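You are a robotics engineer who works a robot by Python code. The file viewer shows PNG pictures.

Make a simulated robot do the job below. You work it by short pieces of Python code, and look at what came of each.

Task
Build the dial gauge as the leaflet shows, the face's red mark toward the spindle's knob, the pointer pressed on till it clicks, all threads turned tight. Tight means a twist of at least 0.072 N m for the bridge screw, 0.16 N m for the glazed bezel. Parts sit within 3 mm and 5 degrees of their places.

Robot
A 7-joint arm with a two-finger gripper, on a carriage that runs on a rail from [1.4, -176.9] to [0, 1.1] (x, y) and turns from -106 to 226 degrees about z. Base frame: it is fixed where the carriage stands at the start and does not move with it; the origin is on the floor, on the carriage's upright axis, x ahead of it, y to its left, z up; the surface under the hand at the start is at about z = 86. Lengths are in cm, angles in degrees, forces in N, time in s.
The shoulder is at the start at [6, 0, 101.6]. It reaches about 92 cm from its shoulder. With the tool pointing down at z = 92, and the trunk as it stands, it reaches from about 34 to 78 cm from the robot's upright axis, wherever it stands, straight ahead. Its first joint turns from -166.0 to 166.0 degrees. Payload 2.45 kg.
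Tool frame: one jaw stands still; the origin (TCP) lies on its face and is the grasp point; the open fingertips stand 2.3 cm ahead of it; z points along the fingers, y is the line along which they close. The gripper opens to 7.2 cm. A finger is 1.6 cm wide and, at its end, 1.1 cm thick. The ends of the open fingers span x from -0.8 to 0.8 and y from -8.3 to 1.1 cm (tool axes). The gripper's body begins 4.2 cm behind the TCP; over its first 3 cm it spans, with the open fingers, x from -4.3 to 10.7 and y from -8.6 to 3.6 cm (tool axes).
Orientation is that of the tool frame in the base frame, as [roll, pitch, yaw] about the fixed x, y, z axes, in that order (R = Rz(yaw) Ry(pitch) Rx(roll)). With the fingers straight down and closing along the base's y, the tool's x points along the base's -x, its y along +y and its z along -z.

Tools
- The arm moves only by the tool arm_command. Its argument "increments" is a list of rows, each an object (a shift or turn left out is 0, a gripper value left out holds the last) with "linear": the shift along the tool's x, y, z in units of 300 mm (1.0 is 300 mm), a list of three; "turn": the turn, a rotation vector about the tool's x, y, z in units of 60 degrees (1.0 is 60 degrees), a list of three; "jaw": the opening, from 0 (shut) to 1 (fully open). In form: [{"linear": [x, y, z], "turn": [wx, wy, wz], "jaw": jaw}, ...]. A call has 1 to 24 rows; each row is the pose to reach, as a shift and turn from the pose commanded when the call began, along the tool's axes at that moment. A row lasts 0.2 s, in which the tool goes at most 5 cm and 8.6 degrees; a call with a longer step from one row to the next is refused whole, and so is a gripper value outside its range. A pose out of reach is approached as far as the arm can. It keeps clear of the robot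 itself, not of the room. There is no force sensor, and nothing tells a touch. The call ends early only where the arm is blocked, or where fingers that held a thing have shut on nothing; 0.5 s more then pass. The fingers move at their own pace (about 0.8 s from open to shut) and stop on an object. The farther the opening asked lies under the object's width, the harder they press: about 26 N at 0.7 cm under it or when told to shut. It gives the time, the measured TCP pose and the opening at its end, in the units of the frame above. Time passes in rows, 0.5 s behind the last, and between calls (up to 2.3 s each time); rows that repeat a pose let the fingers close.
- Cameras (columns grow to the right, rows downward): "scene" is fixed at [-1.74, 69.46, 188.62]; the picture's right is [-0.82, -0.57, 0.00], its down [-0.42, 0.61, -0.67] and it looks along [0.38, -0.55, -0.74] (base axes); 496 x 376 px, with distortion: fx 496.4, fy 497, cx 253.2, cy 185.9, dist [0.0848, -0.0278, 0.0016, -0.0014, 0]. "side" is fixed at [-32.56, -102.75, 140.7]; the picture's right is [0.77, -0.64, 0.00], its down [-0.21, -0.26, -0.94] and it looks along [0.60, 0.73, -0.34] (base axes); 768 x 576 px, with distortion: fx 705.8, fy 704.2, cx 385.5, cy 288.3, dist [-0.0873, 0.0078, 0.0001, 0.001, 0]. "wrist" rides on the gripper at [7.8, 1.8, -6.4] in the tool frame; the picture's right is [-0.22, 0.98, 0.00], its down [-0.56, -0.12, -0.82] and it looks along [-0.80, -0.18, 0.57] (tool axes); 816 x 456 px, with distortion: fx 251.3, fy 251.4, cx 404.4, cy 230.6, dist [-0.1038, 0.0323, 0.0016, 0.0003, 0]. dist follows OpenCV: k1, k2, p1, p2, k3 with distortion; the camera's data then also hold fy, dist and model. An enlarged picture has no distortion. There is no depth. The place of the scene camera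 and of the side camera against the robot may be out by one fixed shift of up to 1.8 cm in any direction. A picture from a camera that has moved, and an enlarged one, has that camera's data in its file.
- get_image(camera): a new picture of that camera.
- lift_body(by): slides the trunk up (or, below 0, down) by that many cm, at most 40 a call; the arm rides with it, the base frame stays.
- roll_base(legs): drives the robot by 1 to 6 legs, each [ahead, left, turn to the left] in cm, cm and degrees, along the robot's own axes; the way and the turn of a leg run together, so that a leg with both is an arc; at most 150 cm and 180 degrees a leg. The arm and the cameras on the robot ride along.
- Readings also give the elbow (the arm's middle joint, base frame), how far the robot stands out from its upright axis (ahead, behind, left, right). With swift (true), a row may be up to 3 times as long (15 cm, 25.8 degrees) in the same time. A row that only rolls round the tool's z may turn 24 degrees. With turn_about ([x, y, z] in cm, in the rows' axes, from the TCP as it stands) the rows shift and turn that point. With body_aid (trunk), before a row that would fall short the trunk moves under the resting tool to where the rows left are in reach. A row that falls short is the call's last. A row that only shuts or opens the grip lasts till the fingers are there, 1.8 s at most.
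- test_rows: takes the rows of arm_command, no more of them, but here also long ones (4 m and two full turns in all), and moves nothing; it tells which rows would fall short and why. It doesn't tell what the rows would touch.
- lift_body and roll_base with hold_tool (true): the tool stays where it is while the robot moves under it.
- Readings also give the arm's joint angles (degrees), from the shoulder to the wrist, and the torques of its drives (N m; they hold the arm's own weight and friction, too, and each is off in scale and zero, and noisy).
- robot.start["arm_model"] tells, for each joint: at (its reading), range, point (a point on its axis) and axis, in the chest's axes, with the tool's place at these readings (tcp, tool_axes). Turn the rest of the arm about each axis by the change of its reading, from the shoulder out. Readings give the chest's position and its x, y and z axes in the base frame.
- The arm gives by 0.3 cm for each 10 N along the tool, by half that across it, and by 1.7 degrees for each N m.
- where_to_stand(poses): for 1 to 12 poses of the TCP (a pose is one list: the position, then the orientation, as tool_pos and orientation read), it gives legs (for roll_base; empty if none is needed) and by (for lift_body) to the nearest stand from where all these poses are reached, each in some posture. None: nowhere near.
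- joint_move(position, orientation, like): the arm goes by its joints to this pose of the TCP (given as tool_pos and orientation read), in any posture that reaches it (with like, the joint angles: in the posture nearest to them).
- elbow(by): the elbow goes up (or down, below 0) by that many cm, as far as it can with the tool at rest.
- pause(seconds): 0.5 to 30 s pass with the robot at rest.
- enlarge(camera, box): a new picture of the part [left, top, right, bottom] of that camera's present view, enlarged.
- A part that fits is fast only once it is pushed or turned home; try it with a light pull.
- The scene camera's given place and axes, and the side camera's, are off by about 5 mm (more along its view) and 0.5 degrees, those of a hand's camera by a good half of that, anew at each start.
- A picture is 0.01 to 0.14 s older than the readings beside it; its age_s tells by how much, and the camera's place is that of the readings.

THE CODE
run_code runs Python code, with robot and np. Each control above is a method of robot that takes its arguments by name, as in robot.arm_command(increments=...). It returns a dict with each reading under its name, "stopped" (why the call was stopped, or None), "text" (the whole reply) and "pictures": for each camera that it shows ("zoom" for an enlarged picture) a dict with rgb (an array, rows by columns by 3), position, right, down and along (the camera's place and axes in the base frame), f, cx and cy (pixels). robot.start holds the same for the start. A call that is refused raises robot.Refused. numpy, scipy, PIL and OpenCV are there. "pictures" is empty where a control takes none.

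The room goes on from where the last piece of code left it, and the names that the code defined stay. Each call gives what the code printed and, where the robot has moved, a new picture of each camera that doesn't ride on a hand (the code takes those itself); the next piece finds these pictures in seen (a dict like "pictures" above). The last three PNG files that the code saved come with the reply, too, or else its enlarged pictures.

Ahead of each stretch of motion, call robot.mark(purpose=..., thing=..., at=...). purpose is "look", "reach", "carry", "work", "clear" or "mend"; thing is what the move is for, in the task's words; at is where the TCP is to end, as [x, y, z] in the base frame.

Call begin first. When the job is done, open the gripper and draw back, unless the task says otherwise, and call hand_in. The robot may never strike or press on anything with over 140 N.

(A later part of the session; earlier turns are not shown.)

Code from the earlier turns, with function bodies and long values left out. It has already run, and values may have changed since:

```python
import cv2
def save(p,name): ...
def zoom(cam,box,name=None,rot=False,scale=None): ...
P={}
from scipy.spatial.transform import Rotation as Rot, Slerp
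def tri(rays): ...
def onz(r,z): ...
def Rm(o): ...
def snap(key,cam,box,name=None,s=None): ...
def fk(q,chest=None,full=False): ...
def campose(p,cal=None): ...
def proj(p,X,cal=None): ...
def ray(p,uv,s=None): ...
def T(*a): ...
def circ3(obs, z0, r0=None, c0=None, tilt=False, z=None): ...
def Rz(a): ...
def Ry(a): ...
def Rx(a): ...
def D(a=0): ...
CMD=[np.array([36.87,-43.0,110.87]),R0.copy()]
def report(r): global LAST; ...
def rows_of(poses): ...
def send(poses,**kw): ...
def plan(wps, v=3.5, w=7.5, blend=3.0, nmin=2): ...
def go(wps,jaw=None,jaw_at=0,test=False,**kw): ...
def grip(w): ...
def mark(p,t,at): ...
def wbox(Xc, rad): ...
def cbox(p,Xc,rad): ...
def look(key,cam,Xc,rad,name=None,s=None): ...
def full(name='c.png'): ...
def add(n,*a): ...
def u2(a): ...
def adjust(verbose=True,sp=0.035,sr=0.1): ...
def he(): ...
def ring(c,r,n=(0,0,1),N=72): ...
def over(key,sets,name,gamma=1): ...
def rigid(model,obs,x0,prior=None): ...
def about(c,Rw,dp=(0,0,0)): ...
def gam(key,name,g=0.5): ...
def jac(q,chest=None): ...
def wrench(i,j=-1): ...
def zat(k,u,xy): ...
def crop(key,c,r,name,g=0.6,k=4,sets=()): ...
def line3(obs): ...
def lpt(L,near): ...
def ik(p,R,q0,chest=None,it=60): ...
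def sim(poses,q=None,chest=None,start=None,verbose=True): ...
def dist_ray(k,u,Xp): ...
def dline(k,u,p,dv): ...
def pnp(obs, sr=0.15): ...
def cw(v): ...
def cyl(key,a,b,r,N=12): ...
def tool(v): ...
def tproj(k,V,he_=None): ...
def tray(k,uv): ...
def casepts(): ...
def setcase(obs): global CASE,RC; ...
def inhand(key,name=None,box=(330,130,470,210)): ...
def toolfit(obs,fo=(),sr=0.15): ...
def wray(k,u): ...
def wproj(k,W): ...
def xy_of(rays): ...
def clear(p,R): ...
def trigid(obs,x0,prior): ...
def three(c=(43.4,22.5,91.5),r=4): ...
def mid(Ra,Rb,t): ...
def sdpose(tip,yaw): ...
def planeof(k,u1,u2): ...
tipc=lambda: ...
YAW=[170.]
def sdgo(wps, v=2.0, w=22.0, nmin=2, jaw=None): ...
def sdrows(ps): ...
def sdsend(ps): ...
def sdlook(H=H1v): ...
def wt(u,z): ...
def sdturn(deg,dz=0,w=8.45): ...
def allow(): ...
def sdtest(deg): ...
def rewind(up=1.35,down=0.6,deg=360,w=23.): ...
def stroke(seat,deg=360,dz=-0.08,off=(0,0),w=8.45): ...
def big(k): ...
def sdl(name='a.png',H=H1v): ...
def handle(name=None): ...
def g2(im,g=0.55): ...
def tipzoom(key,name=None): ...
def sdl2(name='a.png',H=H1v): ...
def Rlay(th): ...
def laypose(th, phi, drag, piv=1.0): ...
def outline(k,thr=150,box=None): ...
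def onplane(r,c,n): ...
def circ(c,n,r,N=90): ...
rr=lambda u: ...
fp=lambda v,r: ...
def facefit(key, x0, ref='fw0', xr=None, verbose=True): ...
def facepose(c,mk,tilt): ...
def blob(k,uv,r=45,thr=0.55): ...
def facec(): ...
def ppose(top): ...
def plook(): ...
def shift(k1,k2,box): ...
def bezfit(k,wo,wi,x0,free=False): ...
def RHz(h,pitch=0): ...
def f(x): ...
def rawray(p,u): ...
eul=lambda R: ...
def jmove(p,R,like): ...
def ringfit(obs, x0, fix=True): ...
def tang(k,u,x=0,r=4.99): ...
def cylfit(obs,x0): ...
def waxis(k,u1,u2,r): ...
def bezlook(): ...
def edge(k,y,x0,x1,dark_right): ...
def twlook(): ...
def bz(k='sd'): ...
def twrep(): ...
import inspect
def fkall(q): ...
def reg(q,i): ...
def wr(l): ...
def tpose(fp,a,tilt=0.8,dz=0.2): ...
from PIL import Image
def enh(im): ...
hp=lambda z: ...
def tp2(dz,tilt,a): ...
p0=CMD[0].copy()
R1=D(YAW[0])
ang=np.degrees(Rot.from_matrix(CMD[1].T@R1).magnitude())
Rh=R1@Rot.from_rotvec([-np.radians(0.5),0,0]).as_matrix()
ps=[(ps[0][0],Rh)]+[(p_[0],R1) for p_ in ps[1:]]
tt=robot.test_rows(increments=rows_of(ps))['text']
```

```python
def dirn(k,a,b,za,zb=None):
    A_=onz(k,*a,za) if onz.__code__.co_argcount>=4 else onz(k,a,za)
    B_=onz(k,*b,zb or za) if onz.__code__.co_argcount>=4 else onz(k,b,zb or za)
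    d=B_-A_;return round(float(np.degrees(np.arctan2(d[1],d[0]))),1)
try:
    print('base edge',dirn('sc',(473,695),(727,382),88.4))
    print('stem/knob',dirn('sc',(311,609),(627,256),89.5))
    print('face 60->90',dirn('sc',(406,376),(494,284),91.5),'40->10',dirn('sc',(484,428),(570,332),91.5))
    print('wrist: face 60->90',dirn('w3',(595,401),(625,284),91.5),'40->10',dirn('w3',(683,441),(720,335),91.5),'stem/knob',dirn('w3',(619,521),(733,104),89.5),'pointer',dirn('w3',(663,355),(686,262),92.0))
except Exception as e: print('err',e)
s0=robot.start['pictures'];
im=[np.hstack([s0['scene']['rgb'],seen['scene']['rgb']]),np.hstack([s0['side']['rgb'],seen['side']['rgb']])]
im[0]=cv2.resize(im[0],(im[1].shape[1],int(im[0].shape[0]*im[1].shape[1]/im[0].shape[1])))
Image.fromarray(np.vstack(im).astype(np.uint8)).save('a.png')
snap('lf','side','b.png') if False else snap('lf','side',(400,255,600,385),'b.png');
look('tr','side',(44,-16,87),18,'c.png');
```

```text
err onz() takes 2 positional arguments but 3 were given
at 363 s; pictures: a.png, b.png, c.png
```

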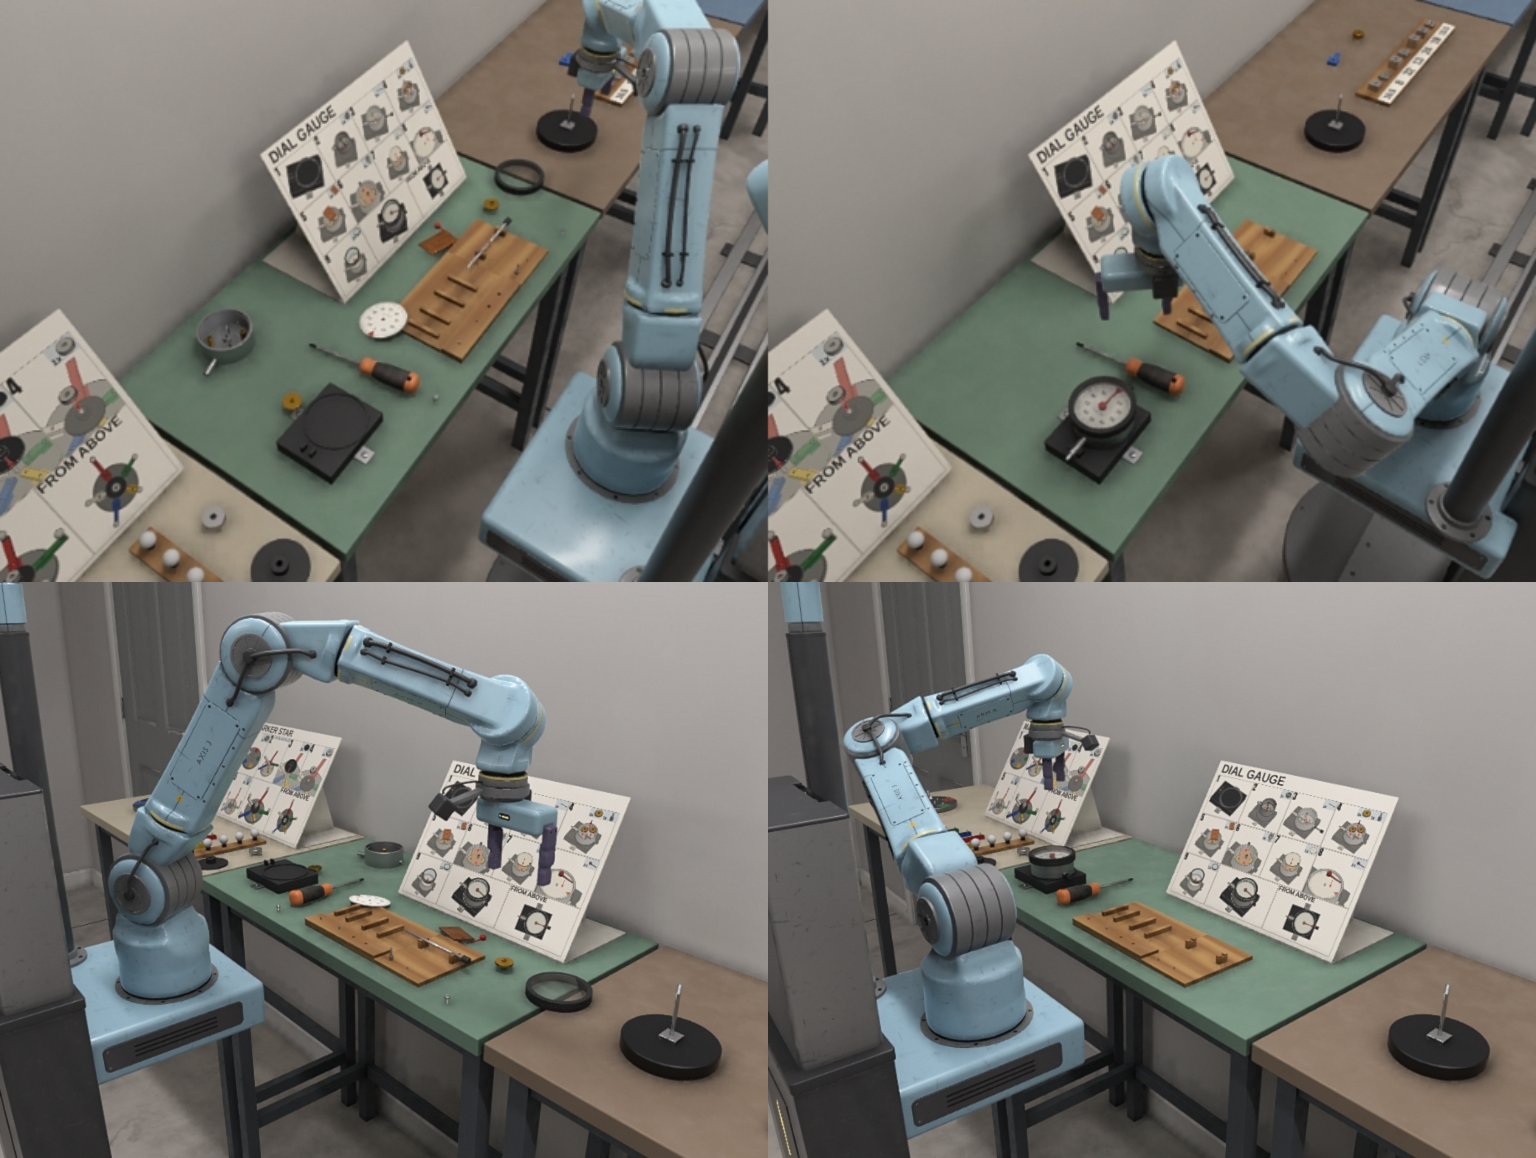

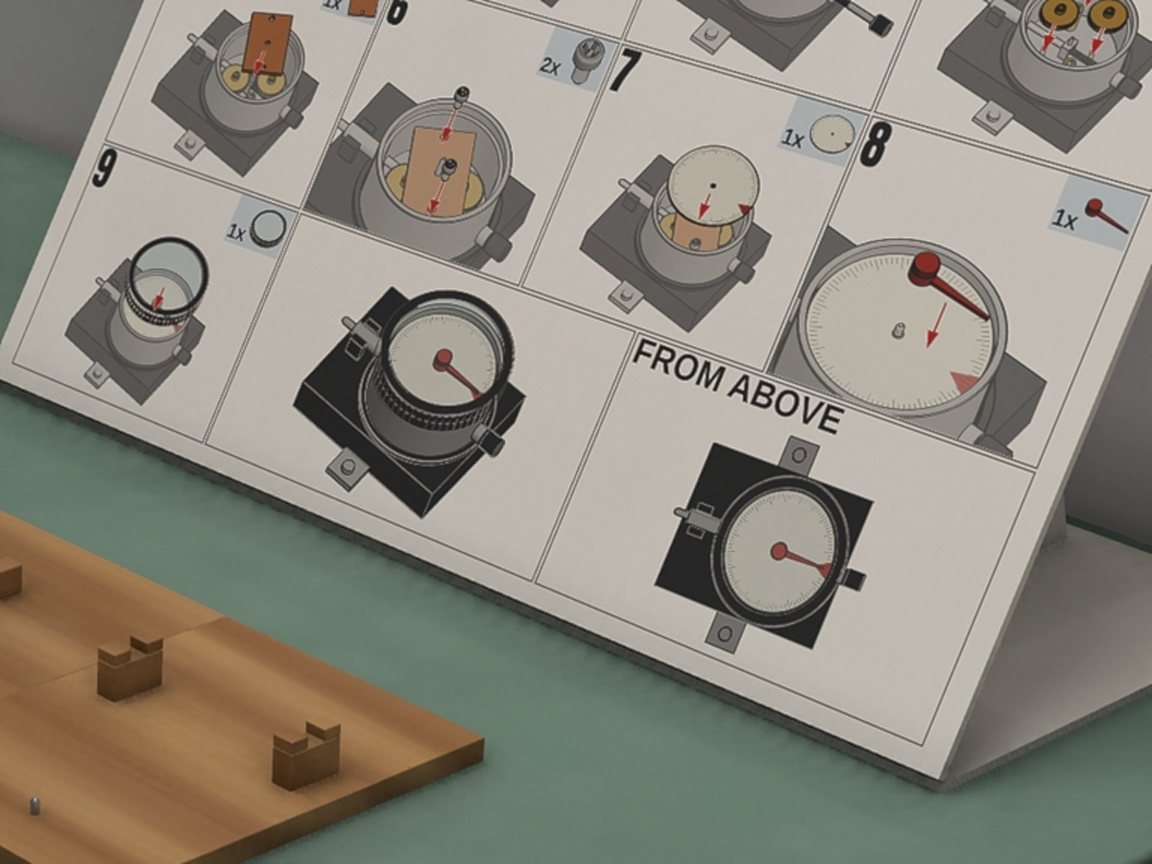

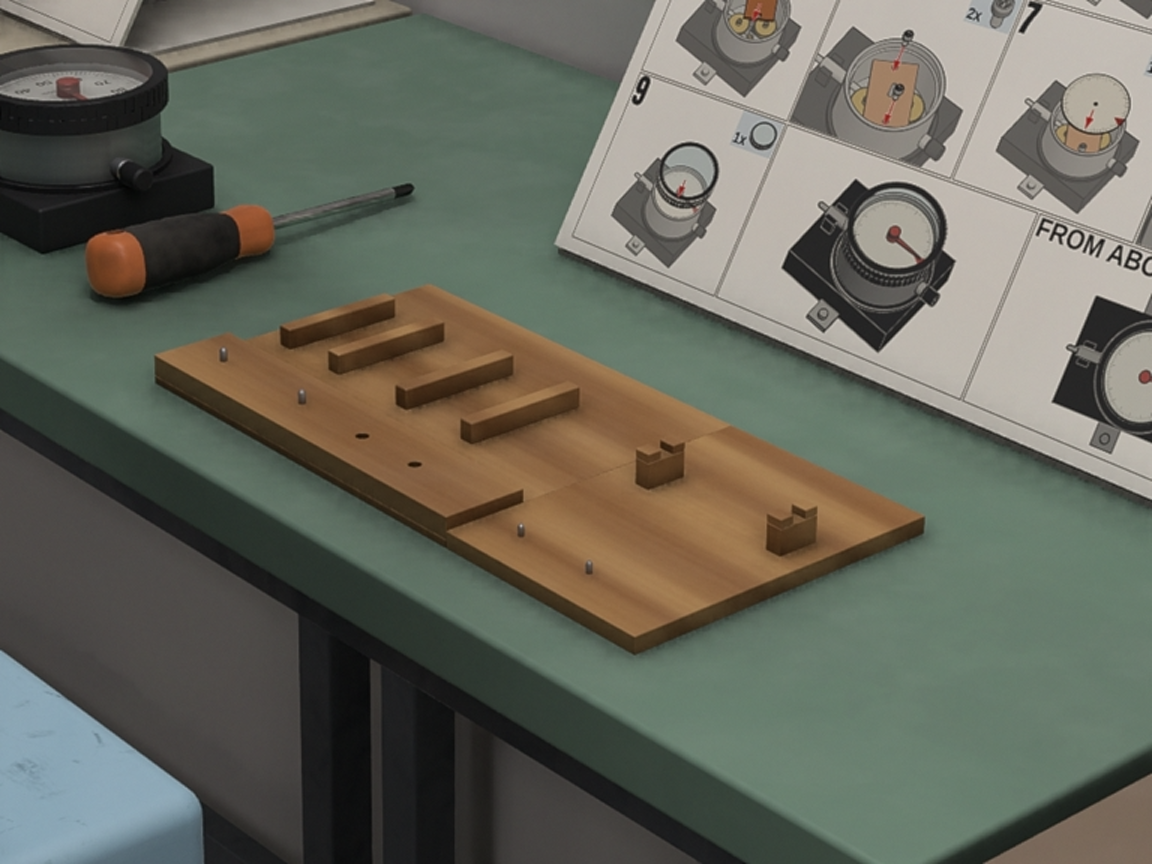

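```python
def rr(k,uv):
    p=P[k];s=p['s'];u=(uv[0]+.5)/s-.5;v=(uv[1]+.5)/s-.5
    d=np.array(p['along'])+np.array(p['right'])*(u-p['cx'])/p['f']+np.array(p['down'])*(v-p['cy'])/p['f']
    return np.array(p['position'],float),d/np.linalg.norm(d)
def dirn(k,a,b,z):
    d=onz(rr(k,b),z)-onz(rr(k,a),z);return round(float(np.degrees(np.arctan2(d[1],d[0]))),1)
print('scene: base edge',dirn('sc',(473,695),(727,382),88.4),'stem/knob',dirn('sc',(311,609),(627,256),89.5),'face',dirn('sc',(406,376),(494,284),91.5),dirn('sc',(484,428),(570,332),91.5))
print('wrist: face',dirn('w3',(595,401),(625,284),91.5),dirn('w3',(683,441),(720,335),91.5),'stem/knob',dirn('w3',(619,521),(733,104),89.5),'pointer',dirn('w3',(663,355),(686,262),92.0))
```

```text
scene: base edge -89.5 stem/knob -90.8 face -92.0 -90.9
wrist: face -91.6 -91.0 stem/knob -89.8 pointer -88.6
at 363 s; pictures: none, as the robot has not moved
```

Request:
hand_in()

```text
Handed in.
```

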